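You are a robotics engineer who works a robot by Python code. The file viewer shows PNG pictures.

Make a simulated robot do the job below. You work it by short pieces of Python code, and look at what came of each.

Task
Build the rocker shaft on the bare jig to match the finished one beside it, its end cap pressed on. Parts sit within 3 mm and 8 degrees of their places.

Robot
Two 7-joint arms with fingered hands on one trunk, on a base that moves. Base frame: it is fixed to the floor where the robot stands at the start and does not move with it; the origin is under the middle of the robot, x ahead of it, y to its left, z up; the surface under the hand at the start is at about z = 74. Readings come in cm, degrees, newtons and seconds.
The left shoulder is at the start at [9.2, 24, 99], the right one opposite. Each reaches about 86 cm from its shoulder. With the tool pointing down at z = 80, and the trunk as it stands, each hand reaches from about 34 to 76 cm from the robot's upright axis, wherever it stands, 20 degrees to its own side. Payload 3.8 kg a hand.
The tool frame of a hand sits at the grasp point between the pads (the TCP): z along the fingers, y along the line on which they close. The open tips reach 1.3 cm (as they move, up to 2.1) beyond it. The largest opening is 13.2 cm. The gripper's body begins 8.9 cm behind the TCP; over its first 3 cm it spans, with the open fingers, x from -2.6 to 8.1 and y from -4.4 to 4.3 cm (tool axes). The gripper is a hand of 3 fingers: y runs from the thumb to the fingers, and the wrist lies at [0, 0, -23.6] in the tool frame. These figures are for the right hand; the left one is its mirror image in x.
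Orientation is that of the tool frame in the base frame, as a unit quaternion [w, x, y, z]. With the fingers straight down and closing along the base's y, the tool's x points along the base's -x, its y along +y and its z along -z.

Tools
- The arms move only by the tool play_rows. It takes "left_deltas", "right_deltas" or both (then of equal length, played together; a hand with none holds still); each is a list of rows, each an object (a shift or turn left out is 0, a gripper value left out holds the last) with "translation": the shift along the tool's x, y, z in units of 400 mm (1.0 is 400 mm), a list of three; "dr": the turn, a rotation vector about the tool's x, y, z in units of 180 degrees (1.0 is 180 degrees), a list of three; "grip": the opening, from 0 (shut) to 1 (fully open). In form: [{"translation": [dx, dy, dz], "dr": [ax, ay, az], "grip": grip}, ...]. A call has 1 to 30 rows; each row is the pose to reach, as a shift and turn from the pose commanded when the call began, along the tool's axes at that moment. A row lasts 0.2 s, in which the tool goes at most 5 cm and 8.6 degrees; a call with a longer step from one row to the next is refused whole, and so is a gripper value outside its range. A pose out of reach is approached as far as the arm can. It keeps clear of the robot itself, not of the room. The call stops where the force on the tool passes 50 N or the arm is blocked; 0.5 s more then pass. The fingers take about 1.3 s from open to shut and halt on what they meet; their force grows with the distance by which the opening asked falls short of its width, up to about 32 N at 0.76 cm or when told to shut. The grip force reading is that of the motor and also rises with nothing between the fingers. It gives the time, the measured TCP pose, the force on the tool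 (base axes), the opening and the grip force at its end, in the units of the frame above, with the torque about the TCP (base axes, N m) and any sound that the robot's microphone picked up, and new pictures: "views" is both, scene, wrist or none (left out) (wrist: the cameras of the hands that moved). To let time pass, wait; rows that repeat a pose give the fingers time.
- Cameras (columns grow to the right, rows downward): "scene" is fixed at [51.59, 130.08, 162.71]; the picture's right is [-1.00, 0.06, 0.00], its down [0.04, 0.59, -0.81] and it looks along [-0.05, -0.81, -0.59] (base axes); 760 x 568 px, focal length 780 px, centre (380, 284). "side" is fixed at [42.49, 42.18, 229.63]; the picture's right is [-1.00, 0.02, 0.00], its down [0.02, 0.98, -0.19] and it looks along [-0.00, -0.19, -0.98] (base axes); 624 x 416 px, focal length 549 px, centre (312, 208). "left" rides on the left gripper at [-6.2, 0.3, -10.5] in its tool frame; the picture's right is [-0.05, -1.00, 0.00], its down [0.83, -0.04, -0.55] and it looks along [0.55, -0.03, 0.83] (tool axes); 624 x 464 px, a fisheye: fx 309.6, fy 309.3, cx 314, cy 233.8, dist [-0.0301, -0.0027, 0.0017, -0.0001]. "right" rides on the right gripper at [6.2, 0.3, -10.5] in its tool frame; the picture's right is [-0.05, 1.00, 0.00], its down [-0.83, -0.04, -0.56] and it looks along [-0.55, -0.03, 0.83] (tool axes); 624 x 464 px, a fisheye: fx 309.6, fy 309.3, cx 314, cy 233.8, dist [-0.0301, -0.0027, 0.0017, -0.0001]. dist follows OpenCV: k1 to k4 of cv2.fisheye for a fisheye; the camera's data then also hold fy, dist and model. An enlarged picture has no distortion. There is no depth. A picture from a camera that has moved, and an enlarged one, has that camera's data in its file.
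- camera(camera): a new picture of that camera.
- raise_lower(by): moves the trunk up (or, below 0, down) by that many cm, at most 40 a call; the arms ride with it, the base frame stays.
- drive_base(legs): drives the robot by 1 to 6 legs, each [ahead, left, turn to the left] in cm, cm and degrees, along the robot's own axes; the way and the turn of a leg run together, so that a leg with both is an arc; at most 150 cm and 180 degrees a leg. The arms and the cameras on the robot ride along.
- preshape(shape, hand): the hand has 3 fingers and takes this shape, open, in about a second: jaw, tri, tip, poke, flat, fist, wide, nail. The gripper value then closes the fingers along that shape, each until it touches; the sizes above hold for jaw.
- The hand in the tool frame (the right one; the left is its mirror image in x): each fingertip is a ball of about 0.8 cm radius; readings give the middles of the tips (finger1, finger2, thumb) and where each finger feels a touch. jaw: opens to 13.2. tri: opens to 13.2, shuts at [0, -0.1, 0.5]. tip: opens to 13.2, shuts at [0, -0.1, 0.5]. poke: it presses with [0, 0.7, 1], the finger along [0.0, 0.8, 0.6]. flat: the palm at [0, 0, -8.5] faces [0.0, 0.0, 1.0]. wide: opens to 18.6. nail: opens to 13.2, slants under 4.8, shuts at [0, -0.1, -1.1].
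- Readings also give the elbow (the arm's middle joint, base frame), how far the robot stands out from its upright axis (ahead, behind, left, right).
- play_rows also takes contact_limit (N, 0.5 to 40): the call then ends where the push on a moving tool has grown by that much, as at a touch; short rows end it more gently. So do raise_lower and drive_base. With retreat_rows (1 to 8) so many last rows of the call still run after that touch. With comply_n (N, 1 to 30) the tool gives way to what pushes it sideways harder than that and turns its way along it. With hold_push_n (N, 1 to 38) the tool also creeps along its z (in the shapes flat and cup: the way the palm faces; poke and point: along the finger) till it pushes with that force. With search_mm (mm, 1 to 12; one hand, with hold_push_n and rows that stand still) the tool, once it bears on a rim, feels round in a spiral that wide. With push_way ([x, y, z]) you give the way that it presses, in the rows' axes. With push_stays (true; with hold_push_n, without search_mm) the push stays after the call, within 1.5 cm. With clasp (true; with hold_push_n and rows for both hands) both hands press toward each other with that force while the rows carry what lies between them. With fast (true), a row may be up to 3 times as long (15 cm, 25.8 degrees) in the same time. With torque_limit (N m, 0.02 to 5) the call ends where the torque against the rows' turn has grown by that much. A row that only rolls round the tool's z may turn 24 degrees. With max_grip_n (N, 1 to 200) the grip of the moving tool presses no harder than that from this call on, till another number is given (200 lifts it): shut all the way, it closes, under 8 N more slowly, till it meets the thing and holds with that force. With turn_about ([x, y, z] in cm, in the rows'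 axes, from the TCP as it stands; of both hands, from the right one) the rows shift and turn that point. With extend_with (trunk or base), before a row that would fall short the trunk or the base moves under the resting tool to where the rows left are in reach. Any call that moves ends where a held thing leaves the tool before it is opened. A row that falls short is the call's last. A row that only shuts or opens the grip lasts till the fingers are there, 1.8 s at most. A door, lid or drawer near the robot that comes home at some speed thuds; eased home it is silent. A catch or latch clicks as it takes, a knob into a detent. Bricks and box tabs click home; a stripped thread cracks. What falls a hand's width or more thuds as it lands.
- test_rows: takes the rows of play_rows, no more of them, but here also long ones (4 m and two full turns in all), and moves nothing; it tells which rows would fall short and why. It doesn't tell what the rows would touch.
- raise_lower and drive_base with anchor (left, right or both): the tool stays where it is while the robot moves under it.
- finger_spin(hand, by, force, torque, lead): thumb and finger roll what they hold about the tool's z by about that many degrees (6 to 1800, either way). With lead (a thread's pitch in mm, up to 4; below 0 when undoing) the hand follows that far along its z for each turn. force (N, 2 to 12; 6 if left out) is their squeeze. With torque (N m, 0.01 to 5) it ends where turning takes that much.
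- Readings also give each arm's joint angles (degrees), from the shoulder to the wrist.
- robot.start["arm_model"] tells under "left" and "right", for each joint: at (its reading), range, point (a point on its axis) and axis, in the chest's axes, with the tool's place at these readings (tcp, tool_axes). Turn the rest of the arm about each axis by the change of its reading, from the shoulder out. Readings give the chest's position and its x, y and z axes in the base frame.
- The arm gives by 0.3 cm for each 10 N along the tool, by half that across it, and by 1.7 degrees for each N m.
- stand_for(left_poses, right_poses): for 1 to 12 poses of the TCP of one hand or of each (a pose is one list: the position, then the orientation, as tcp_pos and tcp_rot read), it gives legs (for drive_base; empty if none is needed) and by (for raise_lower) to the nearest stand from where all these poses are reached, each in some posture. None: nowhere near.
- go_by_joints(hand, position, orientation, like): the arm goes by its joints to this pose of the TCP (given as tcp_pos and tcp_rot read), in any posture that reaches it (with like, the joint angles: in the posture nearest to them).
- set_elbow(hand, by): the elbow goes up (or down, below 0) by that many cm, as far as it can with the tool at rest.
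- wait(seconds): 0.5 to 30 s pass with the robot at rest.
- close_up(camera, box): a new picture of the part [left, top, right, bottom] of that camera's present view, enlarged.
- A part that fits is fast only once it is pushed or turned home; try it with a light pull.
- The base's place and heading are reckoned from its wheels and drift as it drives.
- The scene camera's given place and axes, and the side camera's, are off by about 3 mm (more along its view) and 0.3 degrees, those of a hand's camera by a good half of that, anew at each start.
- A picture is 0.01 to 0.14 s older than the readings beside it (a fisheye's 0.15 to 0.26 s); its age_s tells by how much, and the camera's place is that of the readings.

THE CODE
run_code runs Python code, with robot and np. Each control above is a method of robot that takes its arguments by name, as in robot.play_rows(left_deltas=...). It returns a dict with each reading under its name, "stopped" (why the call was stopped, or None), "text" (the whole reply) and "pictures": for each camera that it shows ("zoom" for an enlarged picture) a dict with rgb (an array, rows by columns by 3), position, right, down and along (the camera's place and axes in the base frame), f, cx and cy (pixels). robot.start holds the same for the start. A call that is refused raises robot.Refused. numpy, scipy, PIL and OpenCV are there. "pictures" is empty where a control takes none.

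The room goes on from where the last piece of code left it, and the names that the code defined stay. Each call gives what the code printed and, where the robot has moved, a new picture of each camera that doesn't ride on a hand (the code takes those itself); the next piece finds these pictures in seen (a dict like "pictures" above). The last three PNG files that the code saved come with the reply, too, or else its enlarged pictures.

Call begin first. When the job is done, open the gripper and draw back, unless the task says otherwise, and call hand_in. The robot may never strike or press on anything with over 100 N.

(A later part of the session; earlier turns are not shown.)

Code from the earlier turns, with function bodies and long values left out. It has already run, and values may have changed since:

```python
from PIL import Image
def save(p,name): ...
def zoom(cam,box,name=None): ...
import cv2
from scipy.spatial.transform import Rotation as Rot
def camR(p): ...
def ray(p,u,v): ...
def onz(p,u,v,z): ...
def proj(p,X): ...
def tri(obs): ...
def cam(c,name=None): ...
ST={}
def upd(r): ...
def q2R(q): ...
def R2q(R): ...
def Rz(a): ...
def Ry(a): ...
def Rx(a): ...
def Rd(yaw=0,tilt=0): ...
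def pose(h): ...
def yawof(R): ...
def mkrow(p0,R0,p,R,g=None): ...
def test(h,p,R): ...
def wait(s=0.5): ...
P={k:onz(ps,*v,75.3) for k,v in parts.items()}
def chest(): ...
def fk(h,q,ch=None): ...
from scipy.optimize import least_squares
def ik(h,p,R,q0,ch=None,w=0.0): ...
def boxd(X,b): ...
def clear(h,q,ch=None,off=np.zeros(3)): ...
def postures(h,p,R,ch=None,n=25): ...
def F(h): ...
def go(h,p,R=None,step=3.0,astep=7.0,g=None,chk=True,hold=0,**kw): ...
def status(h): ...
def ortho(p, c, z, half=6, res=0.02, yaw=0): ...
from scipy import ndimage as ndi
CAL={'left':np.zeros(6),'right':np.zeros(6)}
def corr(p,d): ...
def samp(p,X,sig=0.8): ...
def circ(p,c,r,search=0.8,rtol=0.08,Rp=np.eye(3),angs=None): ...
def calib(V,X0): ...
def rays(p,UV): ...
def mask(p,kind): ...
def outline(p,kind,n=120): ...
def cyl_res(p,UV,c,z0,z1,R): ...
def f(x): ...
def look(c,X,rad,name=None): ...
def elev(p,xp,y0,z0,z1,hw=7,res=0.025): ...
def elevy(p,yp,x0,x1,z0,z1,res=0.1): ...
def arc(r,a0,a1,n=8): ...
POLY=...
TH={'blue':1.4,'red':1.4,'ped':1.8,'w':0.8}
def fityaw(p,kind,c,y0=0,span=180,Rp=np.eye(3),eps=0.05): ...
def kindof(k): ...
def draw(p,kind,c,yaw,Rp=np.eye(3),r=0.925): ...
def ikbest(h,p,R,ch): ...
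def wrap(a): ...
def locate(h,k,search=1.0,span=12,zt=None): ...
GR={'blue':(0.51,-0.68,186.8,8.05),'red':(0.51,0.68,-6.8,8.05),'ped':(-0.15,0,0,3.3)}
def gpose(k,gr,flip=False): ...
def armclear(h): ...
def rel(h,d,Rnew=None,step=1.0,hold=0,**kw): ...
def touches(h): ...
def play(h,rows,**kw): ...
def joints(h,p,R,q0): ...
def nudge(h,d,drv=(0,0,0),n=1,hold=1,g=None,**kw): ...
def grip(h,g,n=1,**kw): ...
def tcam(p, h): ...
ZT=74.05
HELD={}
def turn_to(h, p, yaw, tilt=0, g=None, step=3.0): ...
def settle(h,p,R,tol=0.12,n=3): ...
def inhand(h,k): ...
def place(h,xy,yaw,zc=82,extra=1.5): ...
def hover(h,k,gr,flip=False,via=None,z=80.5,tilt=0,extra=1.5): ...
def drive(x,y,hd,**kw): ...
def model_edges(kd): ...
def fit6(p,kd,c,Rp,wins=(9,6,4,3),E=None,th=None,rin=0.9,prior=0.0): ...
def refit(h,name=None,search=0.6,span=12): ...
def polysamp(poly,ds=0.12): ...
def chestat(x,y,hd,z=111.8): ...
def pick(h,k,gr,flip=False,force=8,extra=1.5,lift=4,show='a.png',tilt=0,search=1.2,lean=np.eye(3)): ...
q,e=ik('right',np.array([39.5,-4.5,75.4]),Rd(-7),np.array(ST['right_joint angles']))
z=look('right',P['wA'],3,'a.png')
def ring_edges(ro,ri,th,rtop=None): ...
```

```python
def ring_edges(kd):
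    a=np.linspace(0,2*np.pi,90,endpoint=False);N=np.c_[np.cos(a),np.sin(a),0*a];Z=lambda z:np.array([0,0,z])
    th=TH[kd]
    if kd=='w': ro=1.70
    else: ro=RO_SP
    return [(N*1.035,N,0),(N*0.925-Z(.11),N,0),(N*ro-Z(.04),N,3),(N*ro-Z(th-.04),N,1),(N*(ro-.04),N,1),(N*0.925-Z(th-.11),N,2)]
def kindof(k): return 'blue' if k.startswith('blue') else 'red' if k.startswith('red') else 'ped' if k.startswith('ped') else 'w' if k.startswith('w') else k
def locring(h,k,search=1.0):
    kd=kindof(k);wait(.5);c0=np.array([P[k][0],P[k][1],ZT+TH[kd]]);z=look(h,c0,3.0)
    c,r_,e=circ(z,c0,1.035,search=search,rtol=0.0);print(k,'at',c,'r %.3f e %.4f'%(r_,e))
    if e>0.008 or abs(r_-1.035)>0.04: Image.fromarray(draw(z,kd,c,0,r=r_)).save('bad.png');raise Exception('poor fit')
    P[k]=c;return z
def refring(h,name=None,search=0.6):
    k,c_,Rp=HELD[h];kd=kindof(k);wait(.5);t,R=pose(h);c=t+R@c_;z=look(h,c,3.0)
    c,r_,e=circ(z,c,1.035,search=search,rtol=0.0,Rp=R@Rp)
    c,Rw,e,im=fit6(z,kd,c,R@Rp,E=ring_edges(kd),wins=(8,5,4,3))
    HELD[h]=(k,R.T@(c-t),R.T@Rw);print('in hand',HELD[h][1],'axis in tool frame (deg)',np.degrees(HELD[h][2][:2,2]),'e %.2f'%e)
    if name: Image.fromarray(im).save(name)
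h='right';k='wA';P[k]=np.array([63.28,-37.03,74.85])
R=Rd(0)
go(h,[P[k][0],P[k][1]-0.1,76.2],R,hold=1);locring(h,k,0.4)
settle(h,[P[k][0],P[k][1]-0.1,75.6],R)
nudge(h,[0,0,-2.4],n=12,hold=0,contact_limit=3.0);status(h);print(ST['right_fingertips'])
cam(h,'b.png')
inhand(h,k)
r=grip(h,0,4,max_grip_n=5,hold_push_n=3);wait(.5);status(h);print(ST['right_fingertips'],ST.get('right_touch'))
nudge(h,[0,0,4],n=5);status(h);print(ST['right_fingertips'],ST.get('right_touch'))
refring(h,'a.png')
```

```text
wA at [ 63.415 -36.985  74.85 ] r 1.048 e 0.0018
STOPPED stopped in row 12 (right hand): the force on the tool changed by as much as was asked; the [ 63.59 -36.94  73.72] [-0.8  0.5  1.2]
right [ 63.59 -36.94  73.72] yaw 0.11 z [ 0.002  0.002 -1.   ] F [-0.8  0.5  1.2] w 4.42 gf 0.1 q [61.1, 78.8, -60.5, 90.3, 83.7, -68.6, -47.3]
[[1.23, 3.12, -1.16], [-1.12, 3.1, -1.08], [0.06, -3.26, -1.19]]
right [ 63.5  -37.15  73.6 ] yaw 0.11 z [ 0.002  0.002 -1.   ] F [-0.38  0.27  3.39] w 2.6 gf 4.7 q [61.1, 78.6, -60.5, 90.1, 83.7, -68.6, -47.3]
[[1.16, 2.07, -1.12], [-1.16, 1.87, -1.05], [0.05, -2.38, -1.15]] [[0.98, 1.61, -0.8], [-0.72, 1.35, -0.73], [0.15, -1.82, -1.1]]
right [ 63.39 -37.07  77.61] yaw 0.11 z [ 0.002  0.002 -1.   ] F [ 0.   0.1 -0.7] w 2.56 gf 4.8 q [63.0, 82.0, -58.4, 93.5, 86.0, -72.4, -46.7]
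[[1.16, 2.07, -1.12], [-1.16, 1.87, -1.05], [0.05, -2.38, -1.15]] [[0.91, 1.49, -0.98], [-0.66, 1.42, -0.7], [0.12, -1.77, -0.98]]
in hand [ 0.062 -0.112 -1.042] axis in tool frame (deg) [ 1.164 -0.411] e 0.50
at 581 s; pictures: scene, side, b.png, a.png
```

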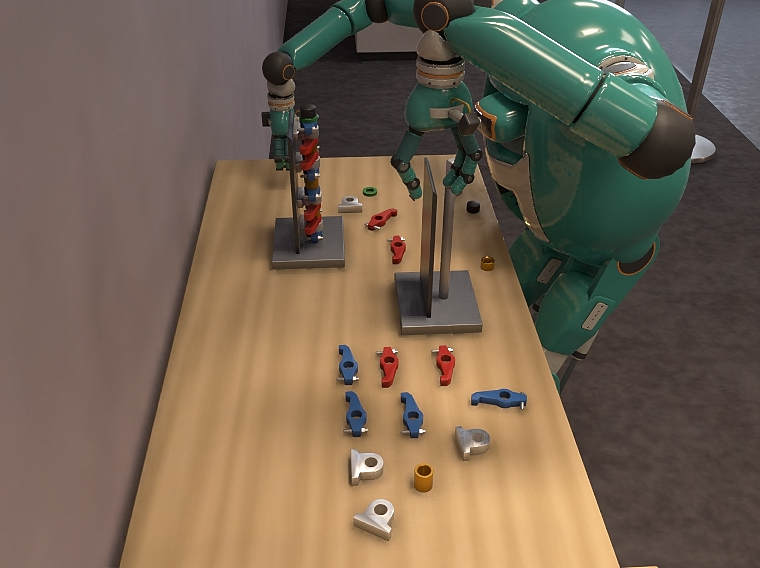

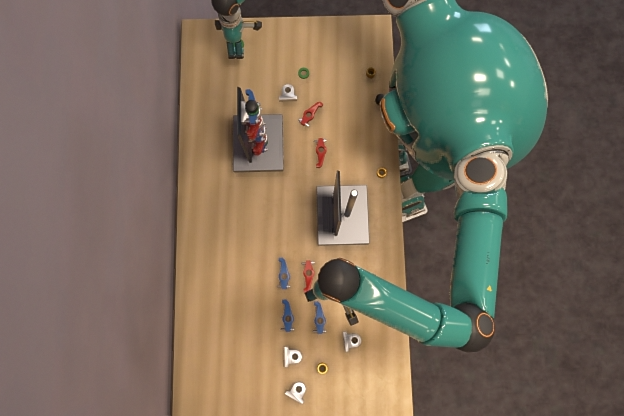

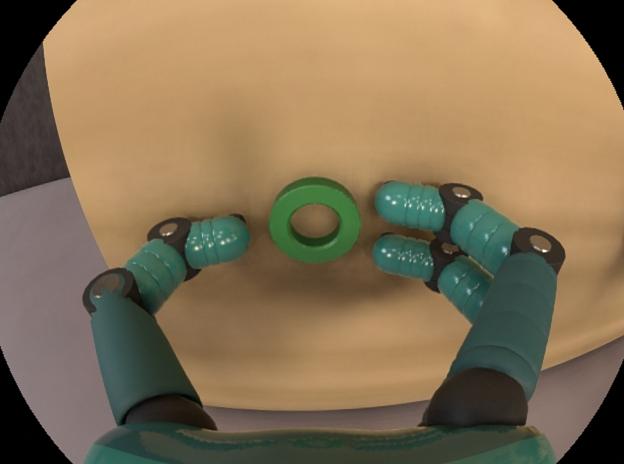

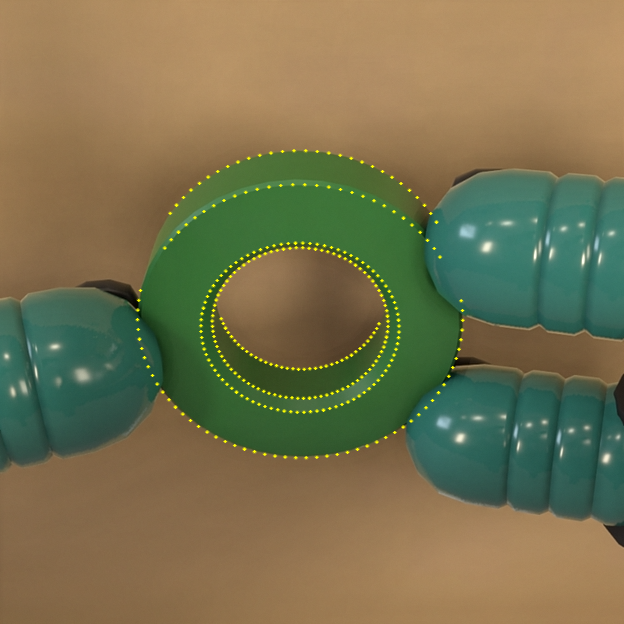

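```python
go('right',[60,-34,95]);go('right',[57,-30,110])
r=drive(-13,-10,16);r=drive(-13,-10,0);r=drive(-13,14.7,0)
status('left');status('right');refring('right')
```

```text
None [-12.85, -9.93, 16.5] [-10.9, -9.37, 113.74] [-43.4, 4.8]
None [-12.56, -9.85, -0.4] [-10.91, -9.78, 113.72] [-43.4, 4.8]
None [-13.14, 14.4, -0.2] [-11.36, 14.54, 113.84] [-43.4, 4.8]
left [ 30.48  50.2  111.78] yaw 94.78 z [-0.     0.003 -1.   ] F [-0.9 -1.6  0.1] w 3.83 gf 0.0 q [95.1, 87.8, -43.1, 100.0, -73.2, 115.2, 46.0]
right [ 30.14 -19.   109.94] yaw -15.98 z [-0.002  0.002 -1.   ] F [ 0.8 -0.5 -0.3] w 2.57 gf 4.6 q [96.7, 87.9, -47.6, 104.2, 108.2, -110.8, -29.0]
in hand [ 0.177 -0.194 -1.21 ] axis in tool frame (deg) [ 1.352 -0.579] e 0.50
at 592 s; pictures: scene, side, 952_zoom.png
```

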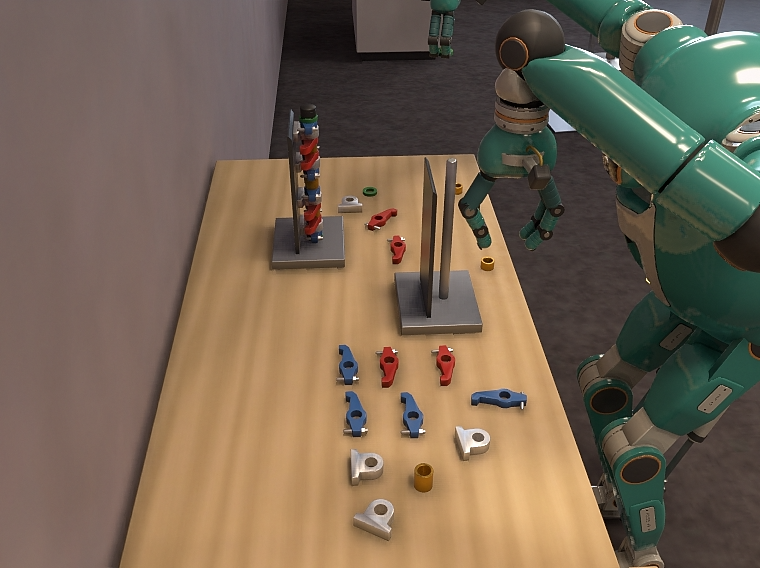

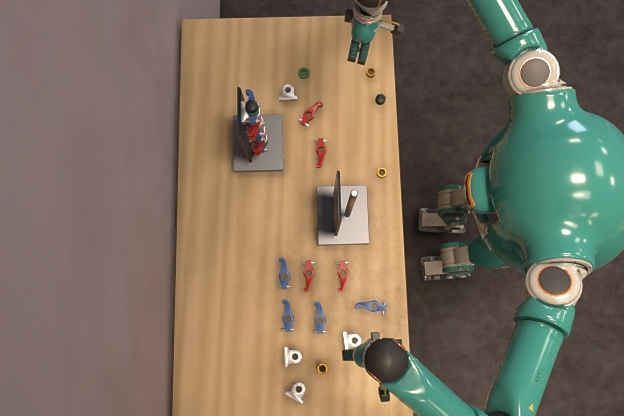

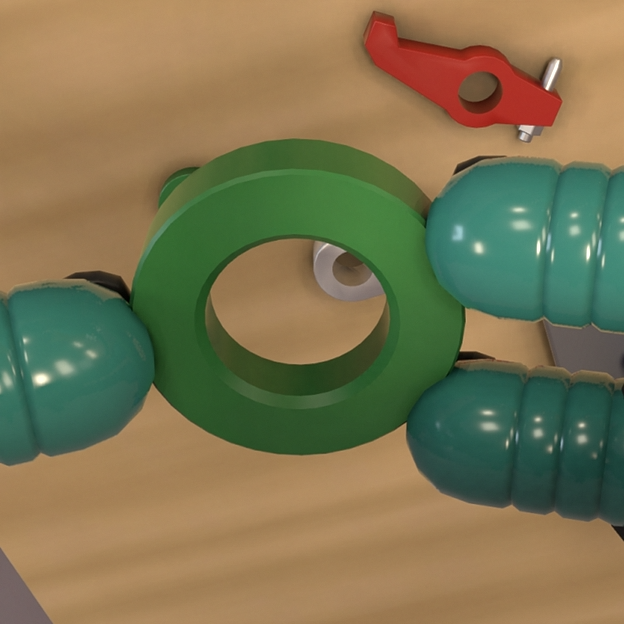

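```python
go('right',[32,0,111],Rd(0));go('right',[32.8,14.6,110.5],Rd(0),hold=2);wait(.5);status('right')
p=cam('right','a.png');print(tcam(p,'right')['position'])
s1=look('right',[32.8,14.6,104.4],2.5,'b.png');print(tcam(s1,'right')['position'])
s1w=look('right',[35,14.6,102],8.5,'c.png')
```

```text
right [ 32.68  14.68 110.54] yaw -0.11 z [-0.002  0.    -1.   ] F [ 0.32  0.04 -0.29] w 2.57 gf 5.0 q [123.0, 39.5, -69.0, 84.9, 108.8, -101.7, -14.2]
[  6.082   0.148 -10.658]
[  6.25    0.209 -10.662]
at 596 s; pictures: scene, side, a.png, b.png, c.png
```

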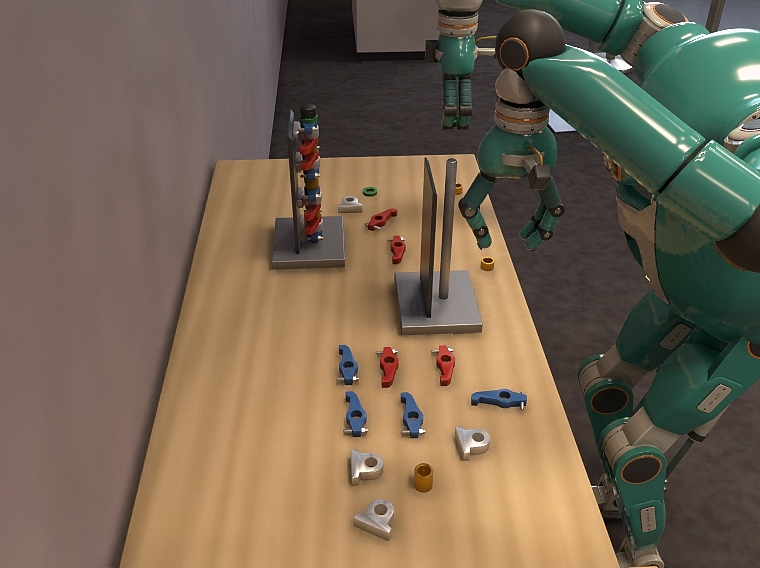

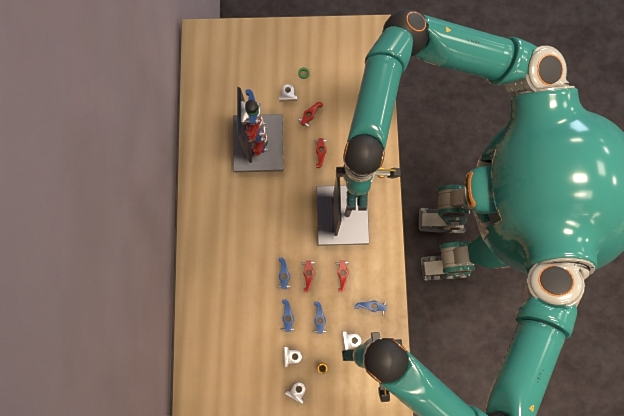

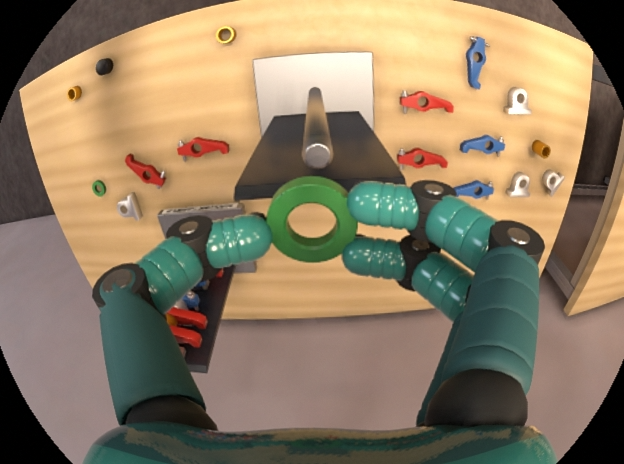

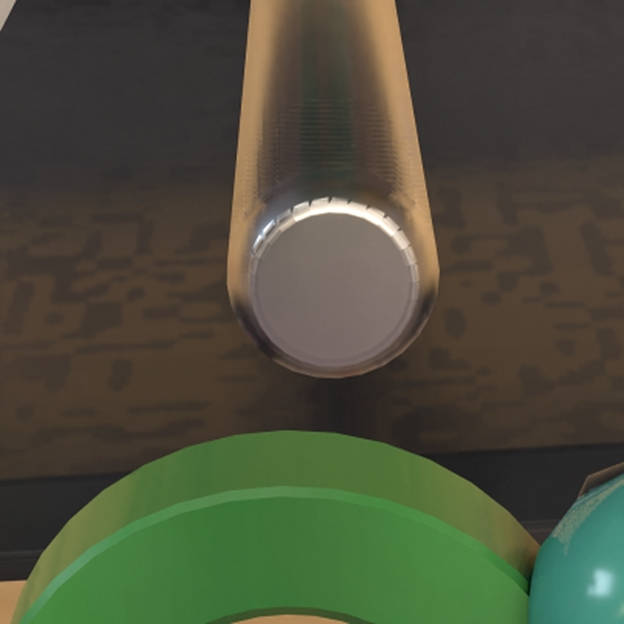

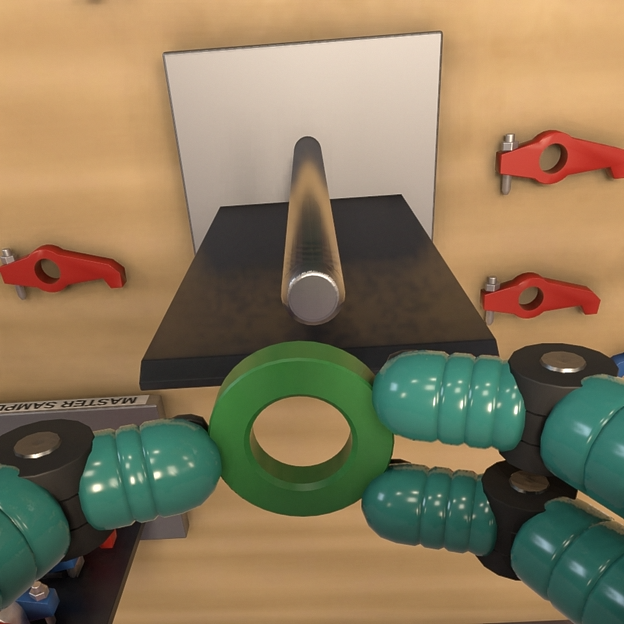

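```python
MS={'left':[],'right':[]};SV=[]
def msample(h):
    p=cam(h);q=tcam(p,h);MS[h].append((q['position'],camR(q).T));return p
for i in range(20):
    d=np.array([[0.8,0,0],[0,0.8,0],[-0.8,0,0],[0,-0.8,0]][i%4])
    rows={}
    for h in('left','right'):
        p_,R_=pose(h);rows[h+'_deltas']=[{'translation':[float(x) for x in R_.T@d/40]}]*2
    upd(robot.play_rows(**rows));wait(.5)
    msample('left');msample('right')
MOUNT={}
for h in MS:
    ps_=np.array([m[0] for m in MS[h]]);Rs=Rot.from_matrix([m[1] for m in MS[h]]);Rm=Rs.mean()
    MOUNT[h]=(ps_.mean(0),Rm.as_matrix());print(h,ps_.mean(0),ps_.std(0),np.degrees((Rm.inv()*Rs).as_rotvec()).std(0));print(Rm.as_matrix().T)
```

```text
left [ -6.249   0.381 -10.523] [0.091 0.099 0.076] [0.078 0.085 0.071]
[[-0.052 -0.999  0.001]
 [ 0.83  -0.044 -0.556]
 [ 0.555 -0.028  0.831]]
right [  6.188   0.21  -10.586] [0.081 0.089 0.083] [0.049 0.043 0.048]
[[-0.052  0.999 -0.002]
 [-0.831 -0.044 -0.555]
 [-0.554 -0.027  0.832]]
at 621 s; pictures: scene, side
```

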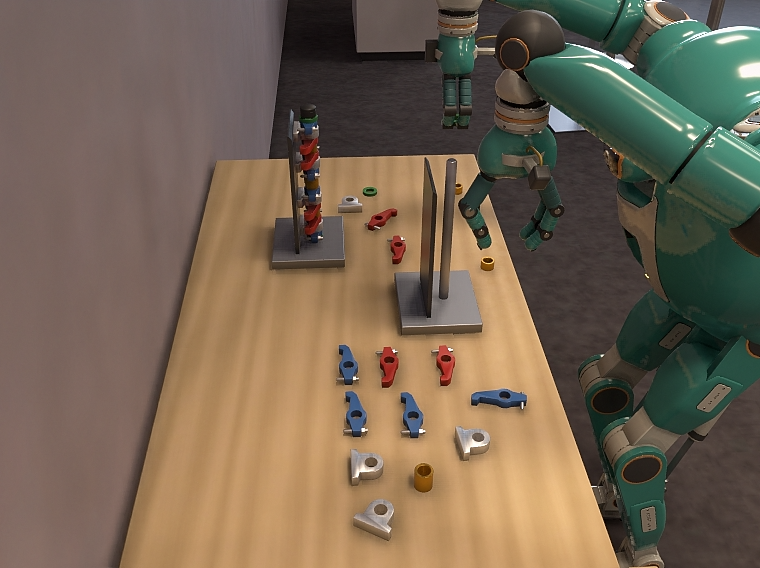

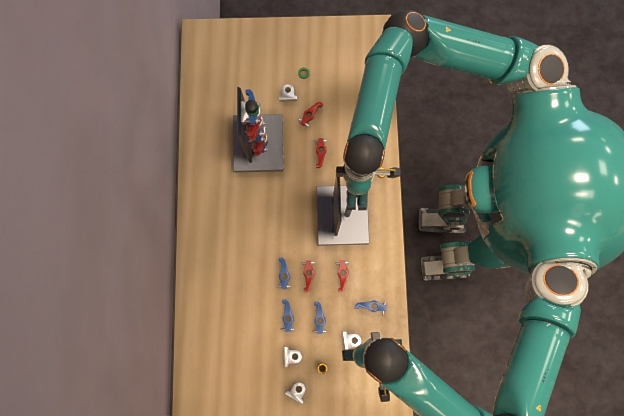

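```python
MOUNT['left']=(np.array([-6.22,0.295,-10.555]),MOUNT['left'][1]);MOUNT['right']=(np.array([6.22,0.295,-10.555]),MOUNT['right'][1])
PC={'left':np.zeros(3),'right':np.zeros(3)}
def upd(r):
    for k,v in r.items():
        if k not in('pictures','text'): ST[k]=v
    if 'left_tcp_pos' in r: PC['left']=np.zeros(3);PC['right']=np.zeros(3)
    return r
def pose(h): return np.array(ST[h+'_tcp_pos'],float)+PC[h],q2R(ST[h+'_tcp_rot'])
def fixcam(z,h):
    PC[h]=np.zeros(3);t,R=pose(h);m,M=MOUNT[h]
    d=np.array(z['position'])-(t+R@m)
    assert np.linalg.norm(d)<0.7,('camera pose disagrees',d)
    PC[h]=d/2;q=dict(z);q['position']=t+d/2+R@m;C=R@M
    q['right'],q['down'],q['along']=C[:,0],C[:,1],C[:,2]
    return corr(q,CAL[h])
def look(c,X,rad,name=None):
    p=cam(c);uv=proj(p,X)[0];d=np.linalg.norm(np.array(X)-p['position']);s=p['f']*rad/d
    H,W=p['rgb'].shape[:2]
    box=[max(0,uv[0]-s),max(0,uv[1]-s),min(W,uv[0]+s),min(H,uv[1]+s)]
    z=zoom(c,box,name)
    return fixcam(z,c) if c in CAL else z
SH=np.array([32.8,14.8,104.4]);obs=[];ims=[]
for tp in [(32.8,14.6,109.5),(37,14.6,108.5),(34.5,10,110),(35,19,110),(32.8,14.6,113),(25,14.6,106),(27,14.6,113),(24,14.6,104.5)]:
    go('right',tp,Rd(0),hold=1);wait(.5);z=look('right',SH,2.2);obs.append(z);ims.append(ortho(z,SH,104.4,1.5,0.01))
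Image.fromarray(np.vstack([np.hstack(ims[:4]),np.hstack(ims[4:])])).save('a.png')
go('right',[26,14.6,110],Rd(0),hold=1)
```

```text
at 635 s; pictures: scene, side, a.png
```

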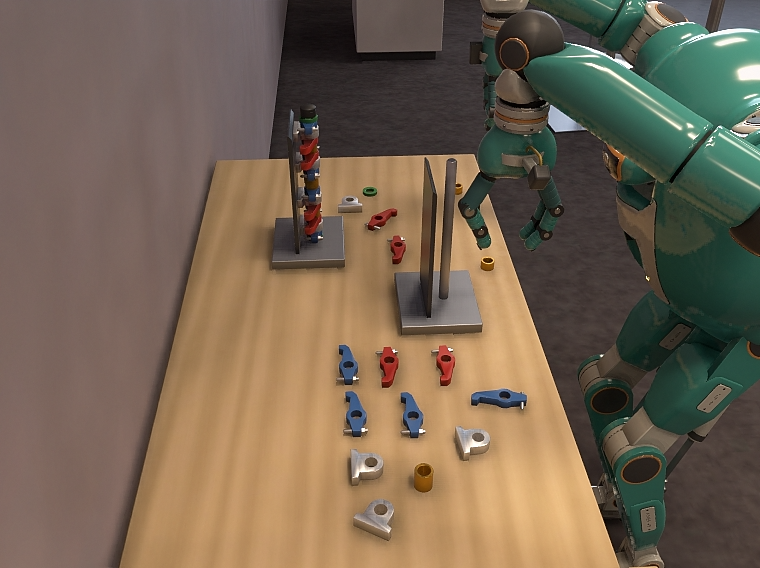

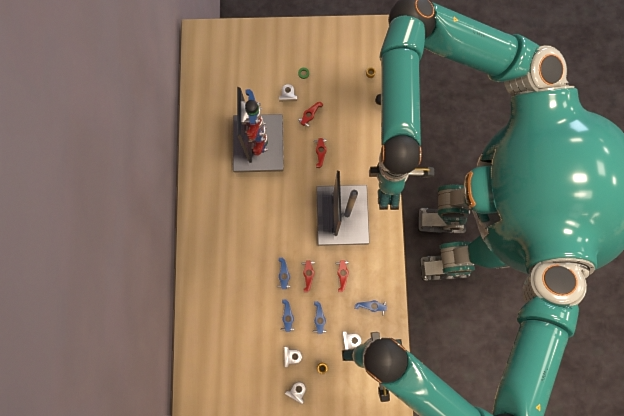

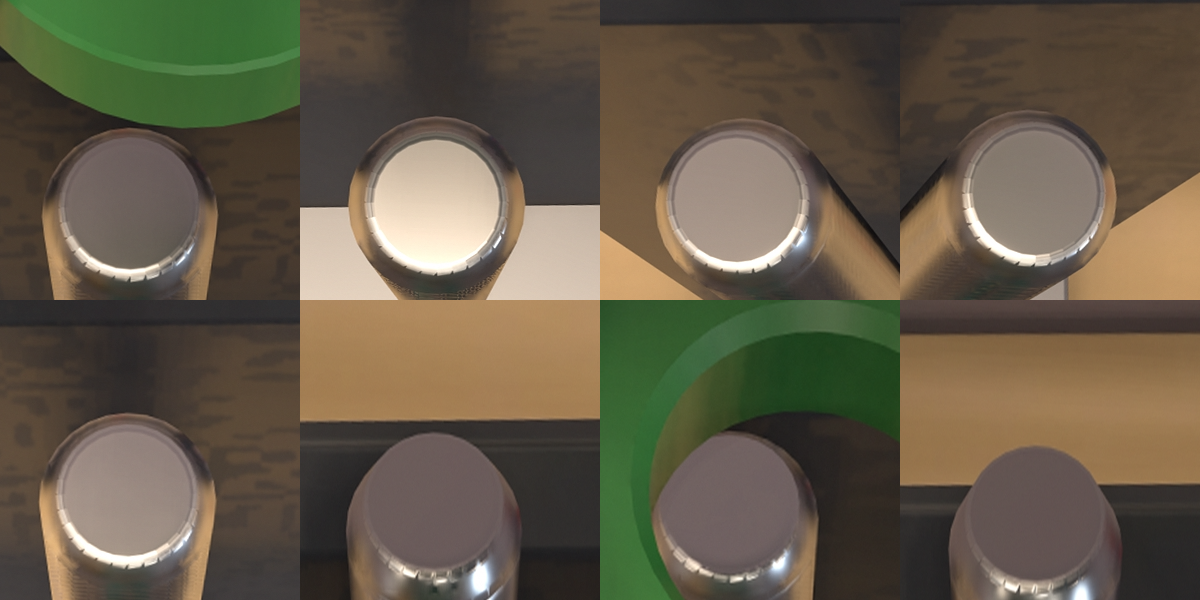

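```python
def edge_search(p,uv,n2,w):
    if '_f' not in p: samp(p,np.zeros((1,3)))
    G=np.sqrt(p['_f']+4)
    s=np.arange(-w-1,w+1.01,0.25);Q=uv[:,None]+n2[:,None]*s[None,:,None]-0.5
    V=np.stack([ndi.map_coordinates(G[...,k],[Q[...,1],Q[...,0]],order=1,mode='nearest') for k in range(3)],-1)
    gr=np.linalg.norm(V[:,8:]-V[:,:-8],axis=-1);ss=s[4:-4];k=(gr*np.exp(-(ss/w)**2/2)).argmax(1);mag=gr[np.arange(len(k)),k]
    H,W=p['rgb'].shape[:2];ins=(uv[:,0]>w)&(uv[:,0]<W-w)&(uv[:,1]>w)&(uv[:,1]<H-w)
    return uv+n2*ss[k][:,None],np.clip((mag-0.15)/0.6,0,1)*ins,mag*ins
SHM=dict(rf=0.635,R=0.895,dz=0.33)
def shaft_pts(p,c,m,zr=(0.4,4.0),top=True):
    o=np.array(p['position'])-c;D=np.hypot(o[0],o[1]);a0=np.arctan2(o[1],o[0]);X=[];T=[]
    if top:
        a=np.linspace(0,2*np.pi,60,endpoint=False);N=np.c_[np.cos(a),np.sin(a),0*a];X.append(N*m['rf']);T.append(np.cross([0,0,1],N))
        if D/o[2]<0.45:
            a=a0+np.linspace(np.pi*.55,np.pi*1.45,36);N=np.c_[np.cos(a),np.sin(a),0*a];X.append(N*m['R']-[0,0,m['dz']]);T.append(np.cross([0,0,1],N))
    if D>2:
        for sg in(1,-1):
            a=a0+sg*np.arccos(m['R']/D);zz=-np.linspace(*zr,30)
            X.append(np.c_[0*zz+m['R']*np.cos(a),0*zz+m['R']*np.sin(a),zz]);T.append(np.tile([0,0,1.],(30,1)))
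    return np.vstack(X)+c,np.vstack(T)
def fitshaft(p,c,search=0.6,zr=(0.4,4.0),top=True,free=(),m=None):
    m=dict(m or SHM);c=np.array(c,float)
    def nrm(X,T):
        uv=proj(p,X);tg=proj(p,X+T*.01)-uv;tg/=np.linalg.norm(tg,axis=1)[:,None];return uv,np.c_[tg[:,1],-tg[:,0]]
    best=(-1,c)
    X,T=shaft_pts(p,c,m,zr,top);uv,n2=nrm(X,T)
    if '_f' not in p: samp(p,np.zeros((1,3)))
    G=np.sqrt(p['_f']+4);H,W=G.shape[:2]
    def at(q): return G[np.clip(q[:,1].astype(int),0,H-1),np.clip(q[:,0].astype(int),0,W-1)]
    for dx in np.arange(-search,search+.001,0.03):
        for dy in np.arange(-search,search+.001,0.03):
            u=proj(p,X+[dx,dy,0]);s=np.sqrt(np.linalg.norm(at(u+2.5*n2)-at(u-2.5*n2),axis=1)).mean()
            if s>best[0]: best=(s,c+[dx,dy,0])
    c=best[1]
    for w in(5,3,3):
        X,T=shaft_pts(p,c,m,zr,top);uv,n2=nrm(X,T);tgt,wt,_=edge_search(p,uv,n2,w)
        def f(x):
            m2=dict(m);c2=c+[x[0],x[1],0]
            for i,kk in enumerate(free):
                if kk=='z': c2=c2+[0,0,x[2+i]]
                else: m2[kk]=m[kk]+x[2+i]
            X2,_=shaft_pts(p,c2,m2,zr,top)
            if len(X2)!=len(X): return np.zeros(len(X))+5
            return ((proj(p,X2)-tgt)*n2).sum(1)*wt
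        s=least_squares(f,np.zeros(2+len(free)),loss='cauchy',f_scale=0.8);c=c+[s.x[0],s.x[1],0]
        for i,kk in enumerate(free):
            if kk=='z': c=c+[0,0,s.x[2+i]]
            else: m[kk]+=s.x[2+i]
    im=p['rgb'].copy()
    for u,v in proj(p,shaft_pts(p,c,m,zr,top)[0]): cv2.circle(im,(int(u*4-2),int(v*4-2)),4,(0,255,255),-1,cv2.LINE_AA,2)
    return c,m,float(np.median(np.abs(s.fun[wt>.5]))),im
SH=np.array([32.28,14.97,104.32]);ims=[]
for z in obs:
    c,m,e,im=fitshaft(z,SH,0.3,free=('rf','R','dz') if z is not obs[1] else ('rf','R'));print(c,{k:round(float(v),3) for k,v in m.items()},round(e,2));ims.append(cv2.resize(im,(312,312)))
Image.fromarray(np.vstack([np.hstack(ims[:4]),np.hstack(ims[4:])])).save('a.png')
print('plate foot',onz(s1w,219,207,76),onz(s1w,401,195,76),'base',onz(s1w,164,53,76),onz(s1w,442,31,76))
print('plate chamfer',onz(s1w,141,361,101.3),onz(s1w,496,341,101.3),'top',onz(s1w,141,390,102.1))
```

```text
[ 32.3   15.   104.32] {'rf': 0.665, 'R': 0.903, 'dz': 0.353} 0.23
[ 32.271  14.941 104.32 ] {'rf': 0.642, 'R': 0.927, 'dz': 0.33} 0.56
[ 32.324  14.959 104.32 ] {'rf': 0.627, 'R': 0.899, 'dz': 0.275} 0.27
[ 32.394  14.933 104.32 ] {'rf': 0.625, 'R': 0.898, 'dz': 0.257} 0.25
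[ 32.385  15.026 104.32 ] {'rf': 0.626, 'R': 0.9, 'dz': 0.253} 0.25
[ 32.367  14.965 104.32 ] {'rf': 0.702, 'R': 0.899, 'dz': 0.33} 0.24
[ 32.309  14.981 104.32 ] {'rf': 0.677, 'R': 0.874, 'dz': 0.33} 0.27
[ 32.28   14.947 104.32 ] {'rf': 0.677, 'R': 0.892, 'dz': 0.33} 0.28
plate foot [35.578  8.61  76.   ] [35.489 21.111 76.   ] base [26.554  6.431 76.   ] [26.365 23.279 76.   ]
plate chamfer [ 35.382   8.747 101.3  ] [ 35.321  21.038 101.3  ] top [ 36.102   8.775 102.1  ]
at 635 s; pictures: a.png
```

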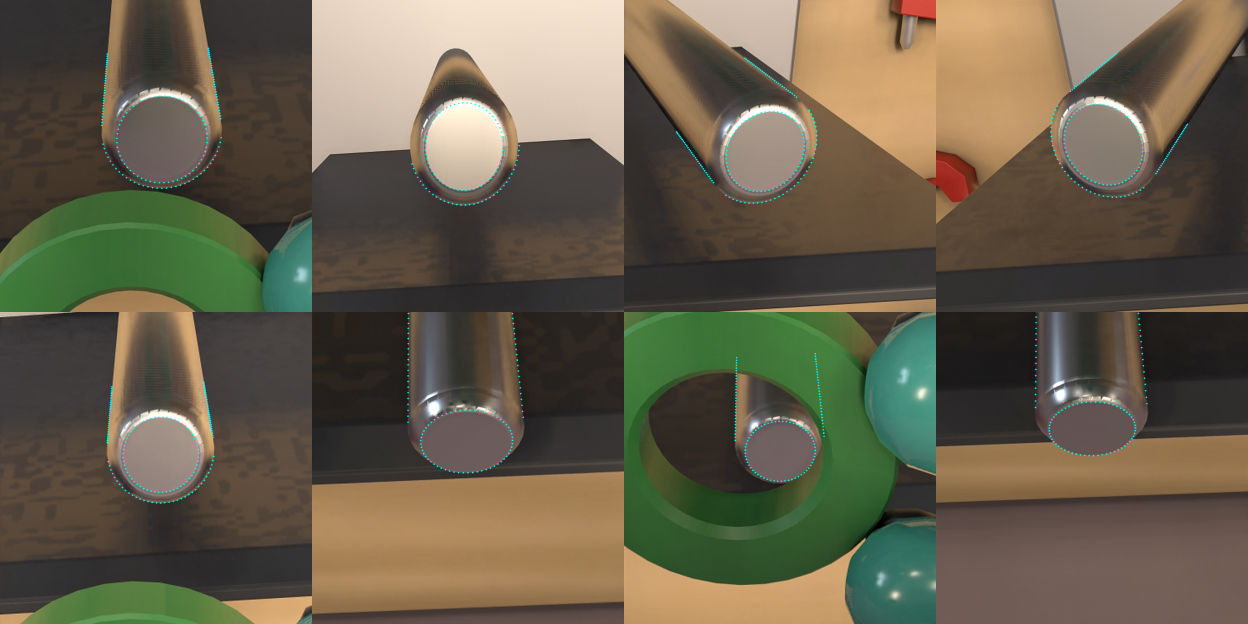

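```python
SHM=dict(rf=0.63,R=0.9,dz=0.27);SH=np.array([32.34,14.97,104.32]);JY=0.35
def helper_pose(h,ztop,r=1.9,az=28,tilt=48,sh=None):
    sh=SH if sh is None else sh
    if h=='left': R=Rd(180-az,-tilt);tip=np.array([1.2,0.95,0.5]);d=np.array([-np.cos(np.radians(az*.6)),np.sin(np.radians(az*.6)),0])
    else: R=Rd(az,tilt);tip=np.array([-1.2,0.95,0.5]);d=np.array([-np.cos(np.radians(az*.6)),-np.sin(np.radians(az*.6)),0])
    c=np.array([sh[0],sh[1],ztop-0.8])+d*r
    return c-R@tip,R
for h in('left','right'):
    q=np.array([90,60,-70,120,-60,60,120.]) if h=='left' else np.array([90,60,-70,120,60,-80,40.])
    for zt in(95,90,85,80):
        p_,R_=helper_pose(h,zt);q,e=ik(h,p_,R_,q);print(h,zt,p_,q.round(0),round(e,2),fk(h,q)[2][[3,5]].round(0).tolist())
    ps_=[list(map(float,helper_pose(h,zt,r)[0]))+R2q(helper_pose(h,zt)[1]) for zt in(95,87,80) for r in(1.9,7)]
    print(robot.stand_for(**{h+'_poses':ps_})['text'])
```

```text
left 95 [29.93  16.909 93.643] [  79.   50.  -66.  142. -150.   86.  166.] 0.0 [[20.0, 54.0, 107.0], [14.0, 25.0, 109.0]]
left 90 [29.93  16.909 88.643] [  73.   49.  -71.  139. -160.   82.  166.] 0.0 [[18.0, 55.0, 103.0], [14.0, 25.0, 104.0]]
left 85 [29.93  16.909 83.643] [  75.   49.  -79.  134. -162.   75.  170.] 1.6 [[19.0, 55.0, 104.0], [16.0, 25.0, 101.0]]
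left 80 [29.93  16.909 78.643] [  73.   48.  -81.  127. -162.   70.  169.] 3.57 [[18.0, 54.0, 102.0], [17.0, 25.0, 97.0]]
legs: [[0.0, 7.5, 0.0]]
by: 0.0
right 95 [29.93  13.031 93.643] [ 99.  53. -87. 141.  30. -77.   4.] 0.0 [[22.0, -23.0, 116.0], [14.0, 5.0, 109.0]]
right 90 [29.93  13.031 88.643] [ 93.  51. -91. 138.  21. -76.   5.] 0.0 [[22.0, -23.0, 112.0], [14.0, 5.0, 104.0]]
right 85 [29.93  13.031 83.643] [ 87.  48. -95. 134.  12. -74.   6.] 0.0 [[21.0, -23.0, 108.0], [14.0, 5.0, 99.0]]
right 80 [29.93  13.031 78.643] [ 82.  45. -99. 128.   4. -71.   7.] 0.0 [[21.0, -22.0, 105.0], [14.0, 5.0, 94.0]]
legs: [[-7.5, 0.0, 0.0]]
by: 0.0
at 635 s; pictures: scene, side
```

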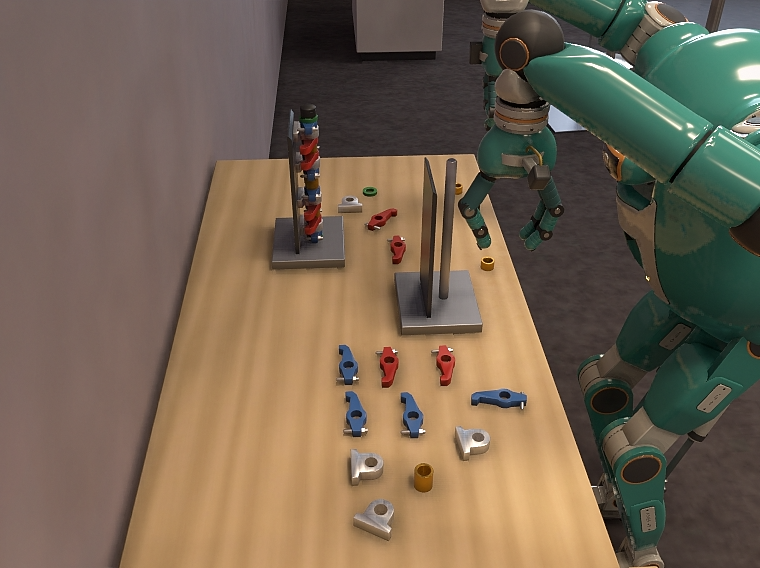

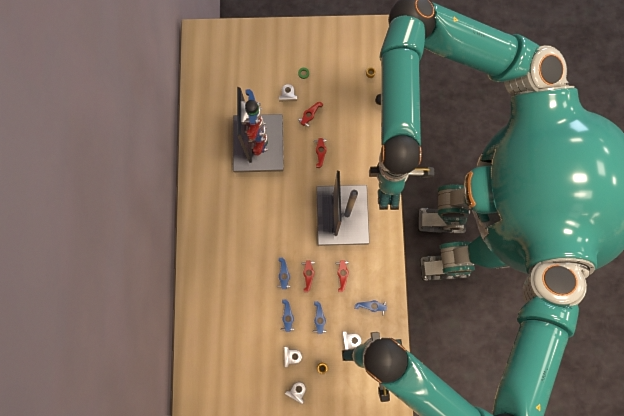

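```python
go('right',[32,0,111],Rd(0))
r=drive(-19,14.7,0)
go('left',[30,50,112])
joints('left',[32,48,108],Rd(180),[120,70,-80,100,115,-95,-30])
grip('left',0.02,3);print(ST['left_fingertips'],ST['left_grasp_force'])
q=np.array([99,53,-87,135,30,-77,4.])
for zt in(95,90,85,80):
    p_,R_=helper_pose('left',zt);q,e=ik('left',p_,R_,q);print(zt,p_,q.round(0),round(e,2))
p_,R_=helper_pose('left',93,r=8)
go('left',[24,32,100],Rd(165,-30));status('left')
go('left',p_,R_,hold=1);wait(.5);status('left')
cam('left','a.png');
```

```text
None [-19.16, 15.23, 0.1] [-17.54, 14.83, 114.3] [-43.9, 4.2]
left [ 32.18  47.92 107.83] yaw -179.77 z [ 0.002 -0.002 -1.   ] F [0.5 0.  0. ] w 3.86 gf 0.1 q [110.0, 79.1, -74.2, 87.6, 105.5, -100.3, -55.2]
[[-1.17, 0.97, 0.56], [1.24, 0.98, 0.48], [0.01, -1.12, 0.41]] 0.0
95 [29.93  16.909 93.643] [ 99.  55. -87. 130.  33. -65.  -3.] 0.0
90 [29.93  16.909 88.643] [ 93.  52. -90. 128.  24. -64.  -1.] 0.0
85 [29.93  16.909 83.643] [ 87.  49. -93. 123.  16. -62.   0.] 0.0
80 [29.93  16.909 78.643] [ 82.  46. -95. 117.   9. -60.   2.] 0.0
left [ 23.65  31.89 100.16] yaw 164.95 z [ 0.483 -0.134 -0.865] F [-0.4 -0.5 -0.7] w 0.32 gf 0.1 q [100.4, 82.0, -71.9, 140.7, 73.3, -72.7, -18.1]
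left [24.25 18.9  91.63] yaw 152.00 z [ 0.657 -0.342 -0.672] F [-0.11  0.   -0.17] w 0.32 gf 0.0 q [80.7, 55.6, -74.0, 141.4, 26.3, -78.2, -9.9]
at 654 s; pictures: scene, side, a.png
```

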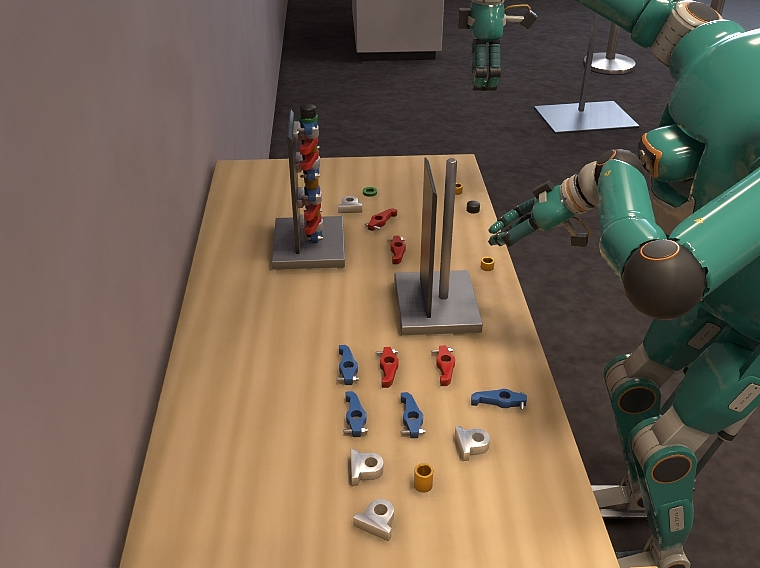

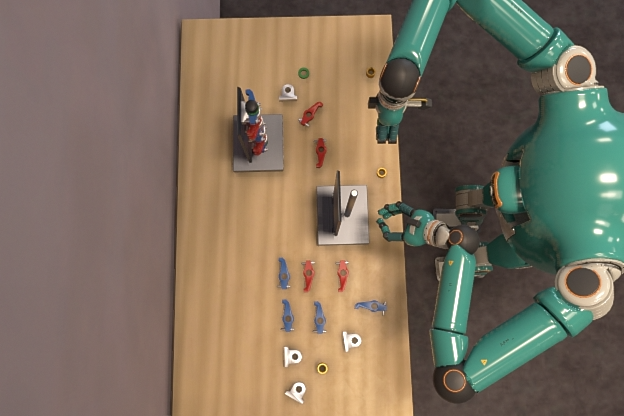

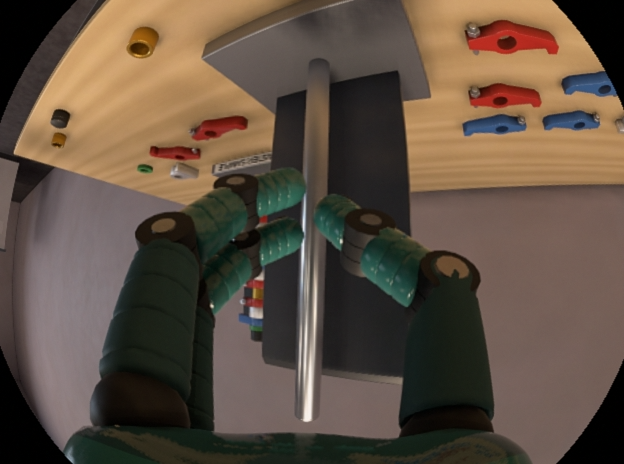

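```python
def side_shaft(h,zc,search=0.9):
    wait(.5);z=look(h,[SH[0],SH[1],zc],4.5)
    c,m,e,im=fitshaft(z,[SH[0],SH[1],zc],search,zr=(-3,3),top=False);return c,e,im
c,e,im=side_shaft('left',81);print('left sees shaft',c,e);Image.fromarray(im).save('c.png')
def measure(h,name=None,search=0.6):
    k=HELD[h][0]
    return refit(h,name,search=search,span=5) if kindof(k) in POLY else refring(h,name,search=search)
def part_now(h):
    k,c_,Rp=HELD[h];t,R=pose(h);Rw=R@Rp;c=t+R@c_;return c,Rw,c-Rw[:,2]*TH[kindof(k)]
def level_R(h,yaw):
    # hand orientation that makes the part level (and headed yaw, where it has a heading)
    k,c_,Rp=HELD[h];t,R=pose(h)
    if kindof(k) in POLY: return Rz(yaw)@Rp.T
    R1=Rd(yaw);a=(R1@Rp)[:,2];v=np.cross(a,[0,0,1]);return Rot.from_rotvec(v).as_matrix()@R1
def over(h,gap,yaw,sh=None):
    k,c_,Rp=HELD[h];R=level_R(h,yaw);sh=SH if sh is None else sh
    return np.array([sh[0],sh[1],sh[2]+gap+TH[kindof(k)]])-R@c_,R
def see_tip(h,search=0.5,name=None):
    global SH
    z=look(h,SH,2.2);c,m,e,im=fitshaft(z,SH,search);print('tip',c,'e %.2f'%e)
    if name: Image.fromarray(im).save(name)
    if e>0.6: Image.fromarray(im).save('bad.png');raise Exception('tip fit poor')
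    SH=c;return im
h='right'
p_,R_=over(h,5.5,0);go(h,p_,R_,hold=1);measure(h,'a.png');see_tip(h,0.9,'b.png')
p_,R_=over(h,5.0,0);print('err',p_-pose(h)[0]);settle(h,p_,R_,tol=0.06,n=1);measure(h);see_tip(h,0.3);print('err',over(h,5,0)[0]-pose(h)[0])
```

```text
left sees shaft [33.02  14.737 81.   ] 0.22005901853279333
in hand [ 0.792  0.159 -2.255] axis in tool frame (deg) [-7.621  3.428] e 0.88
tip [ 32.27   15.055 104.32 ] e 0.27
err [ 0.922 -0.148 -1.404]
in hand [ 0.923  0.114 -2.391] axis in tool frame (deg) [-10.207   6.157] e 0.99
tip [ 32.324  15.081 104.32 ] e 0.25
err [ 0.39   0.1   -0.409]
at 658 s; pictures: scene, side, c.png, a.png, b.png
```

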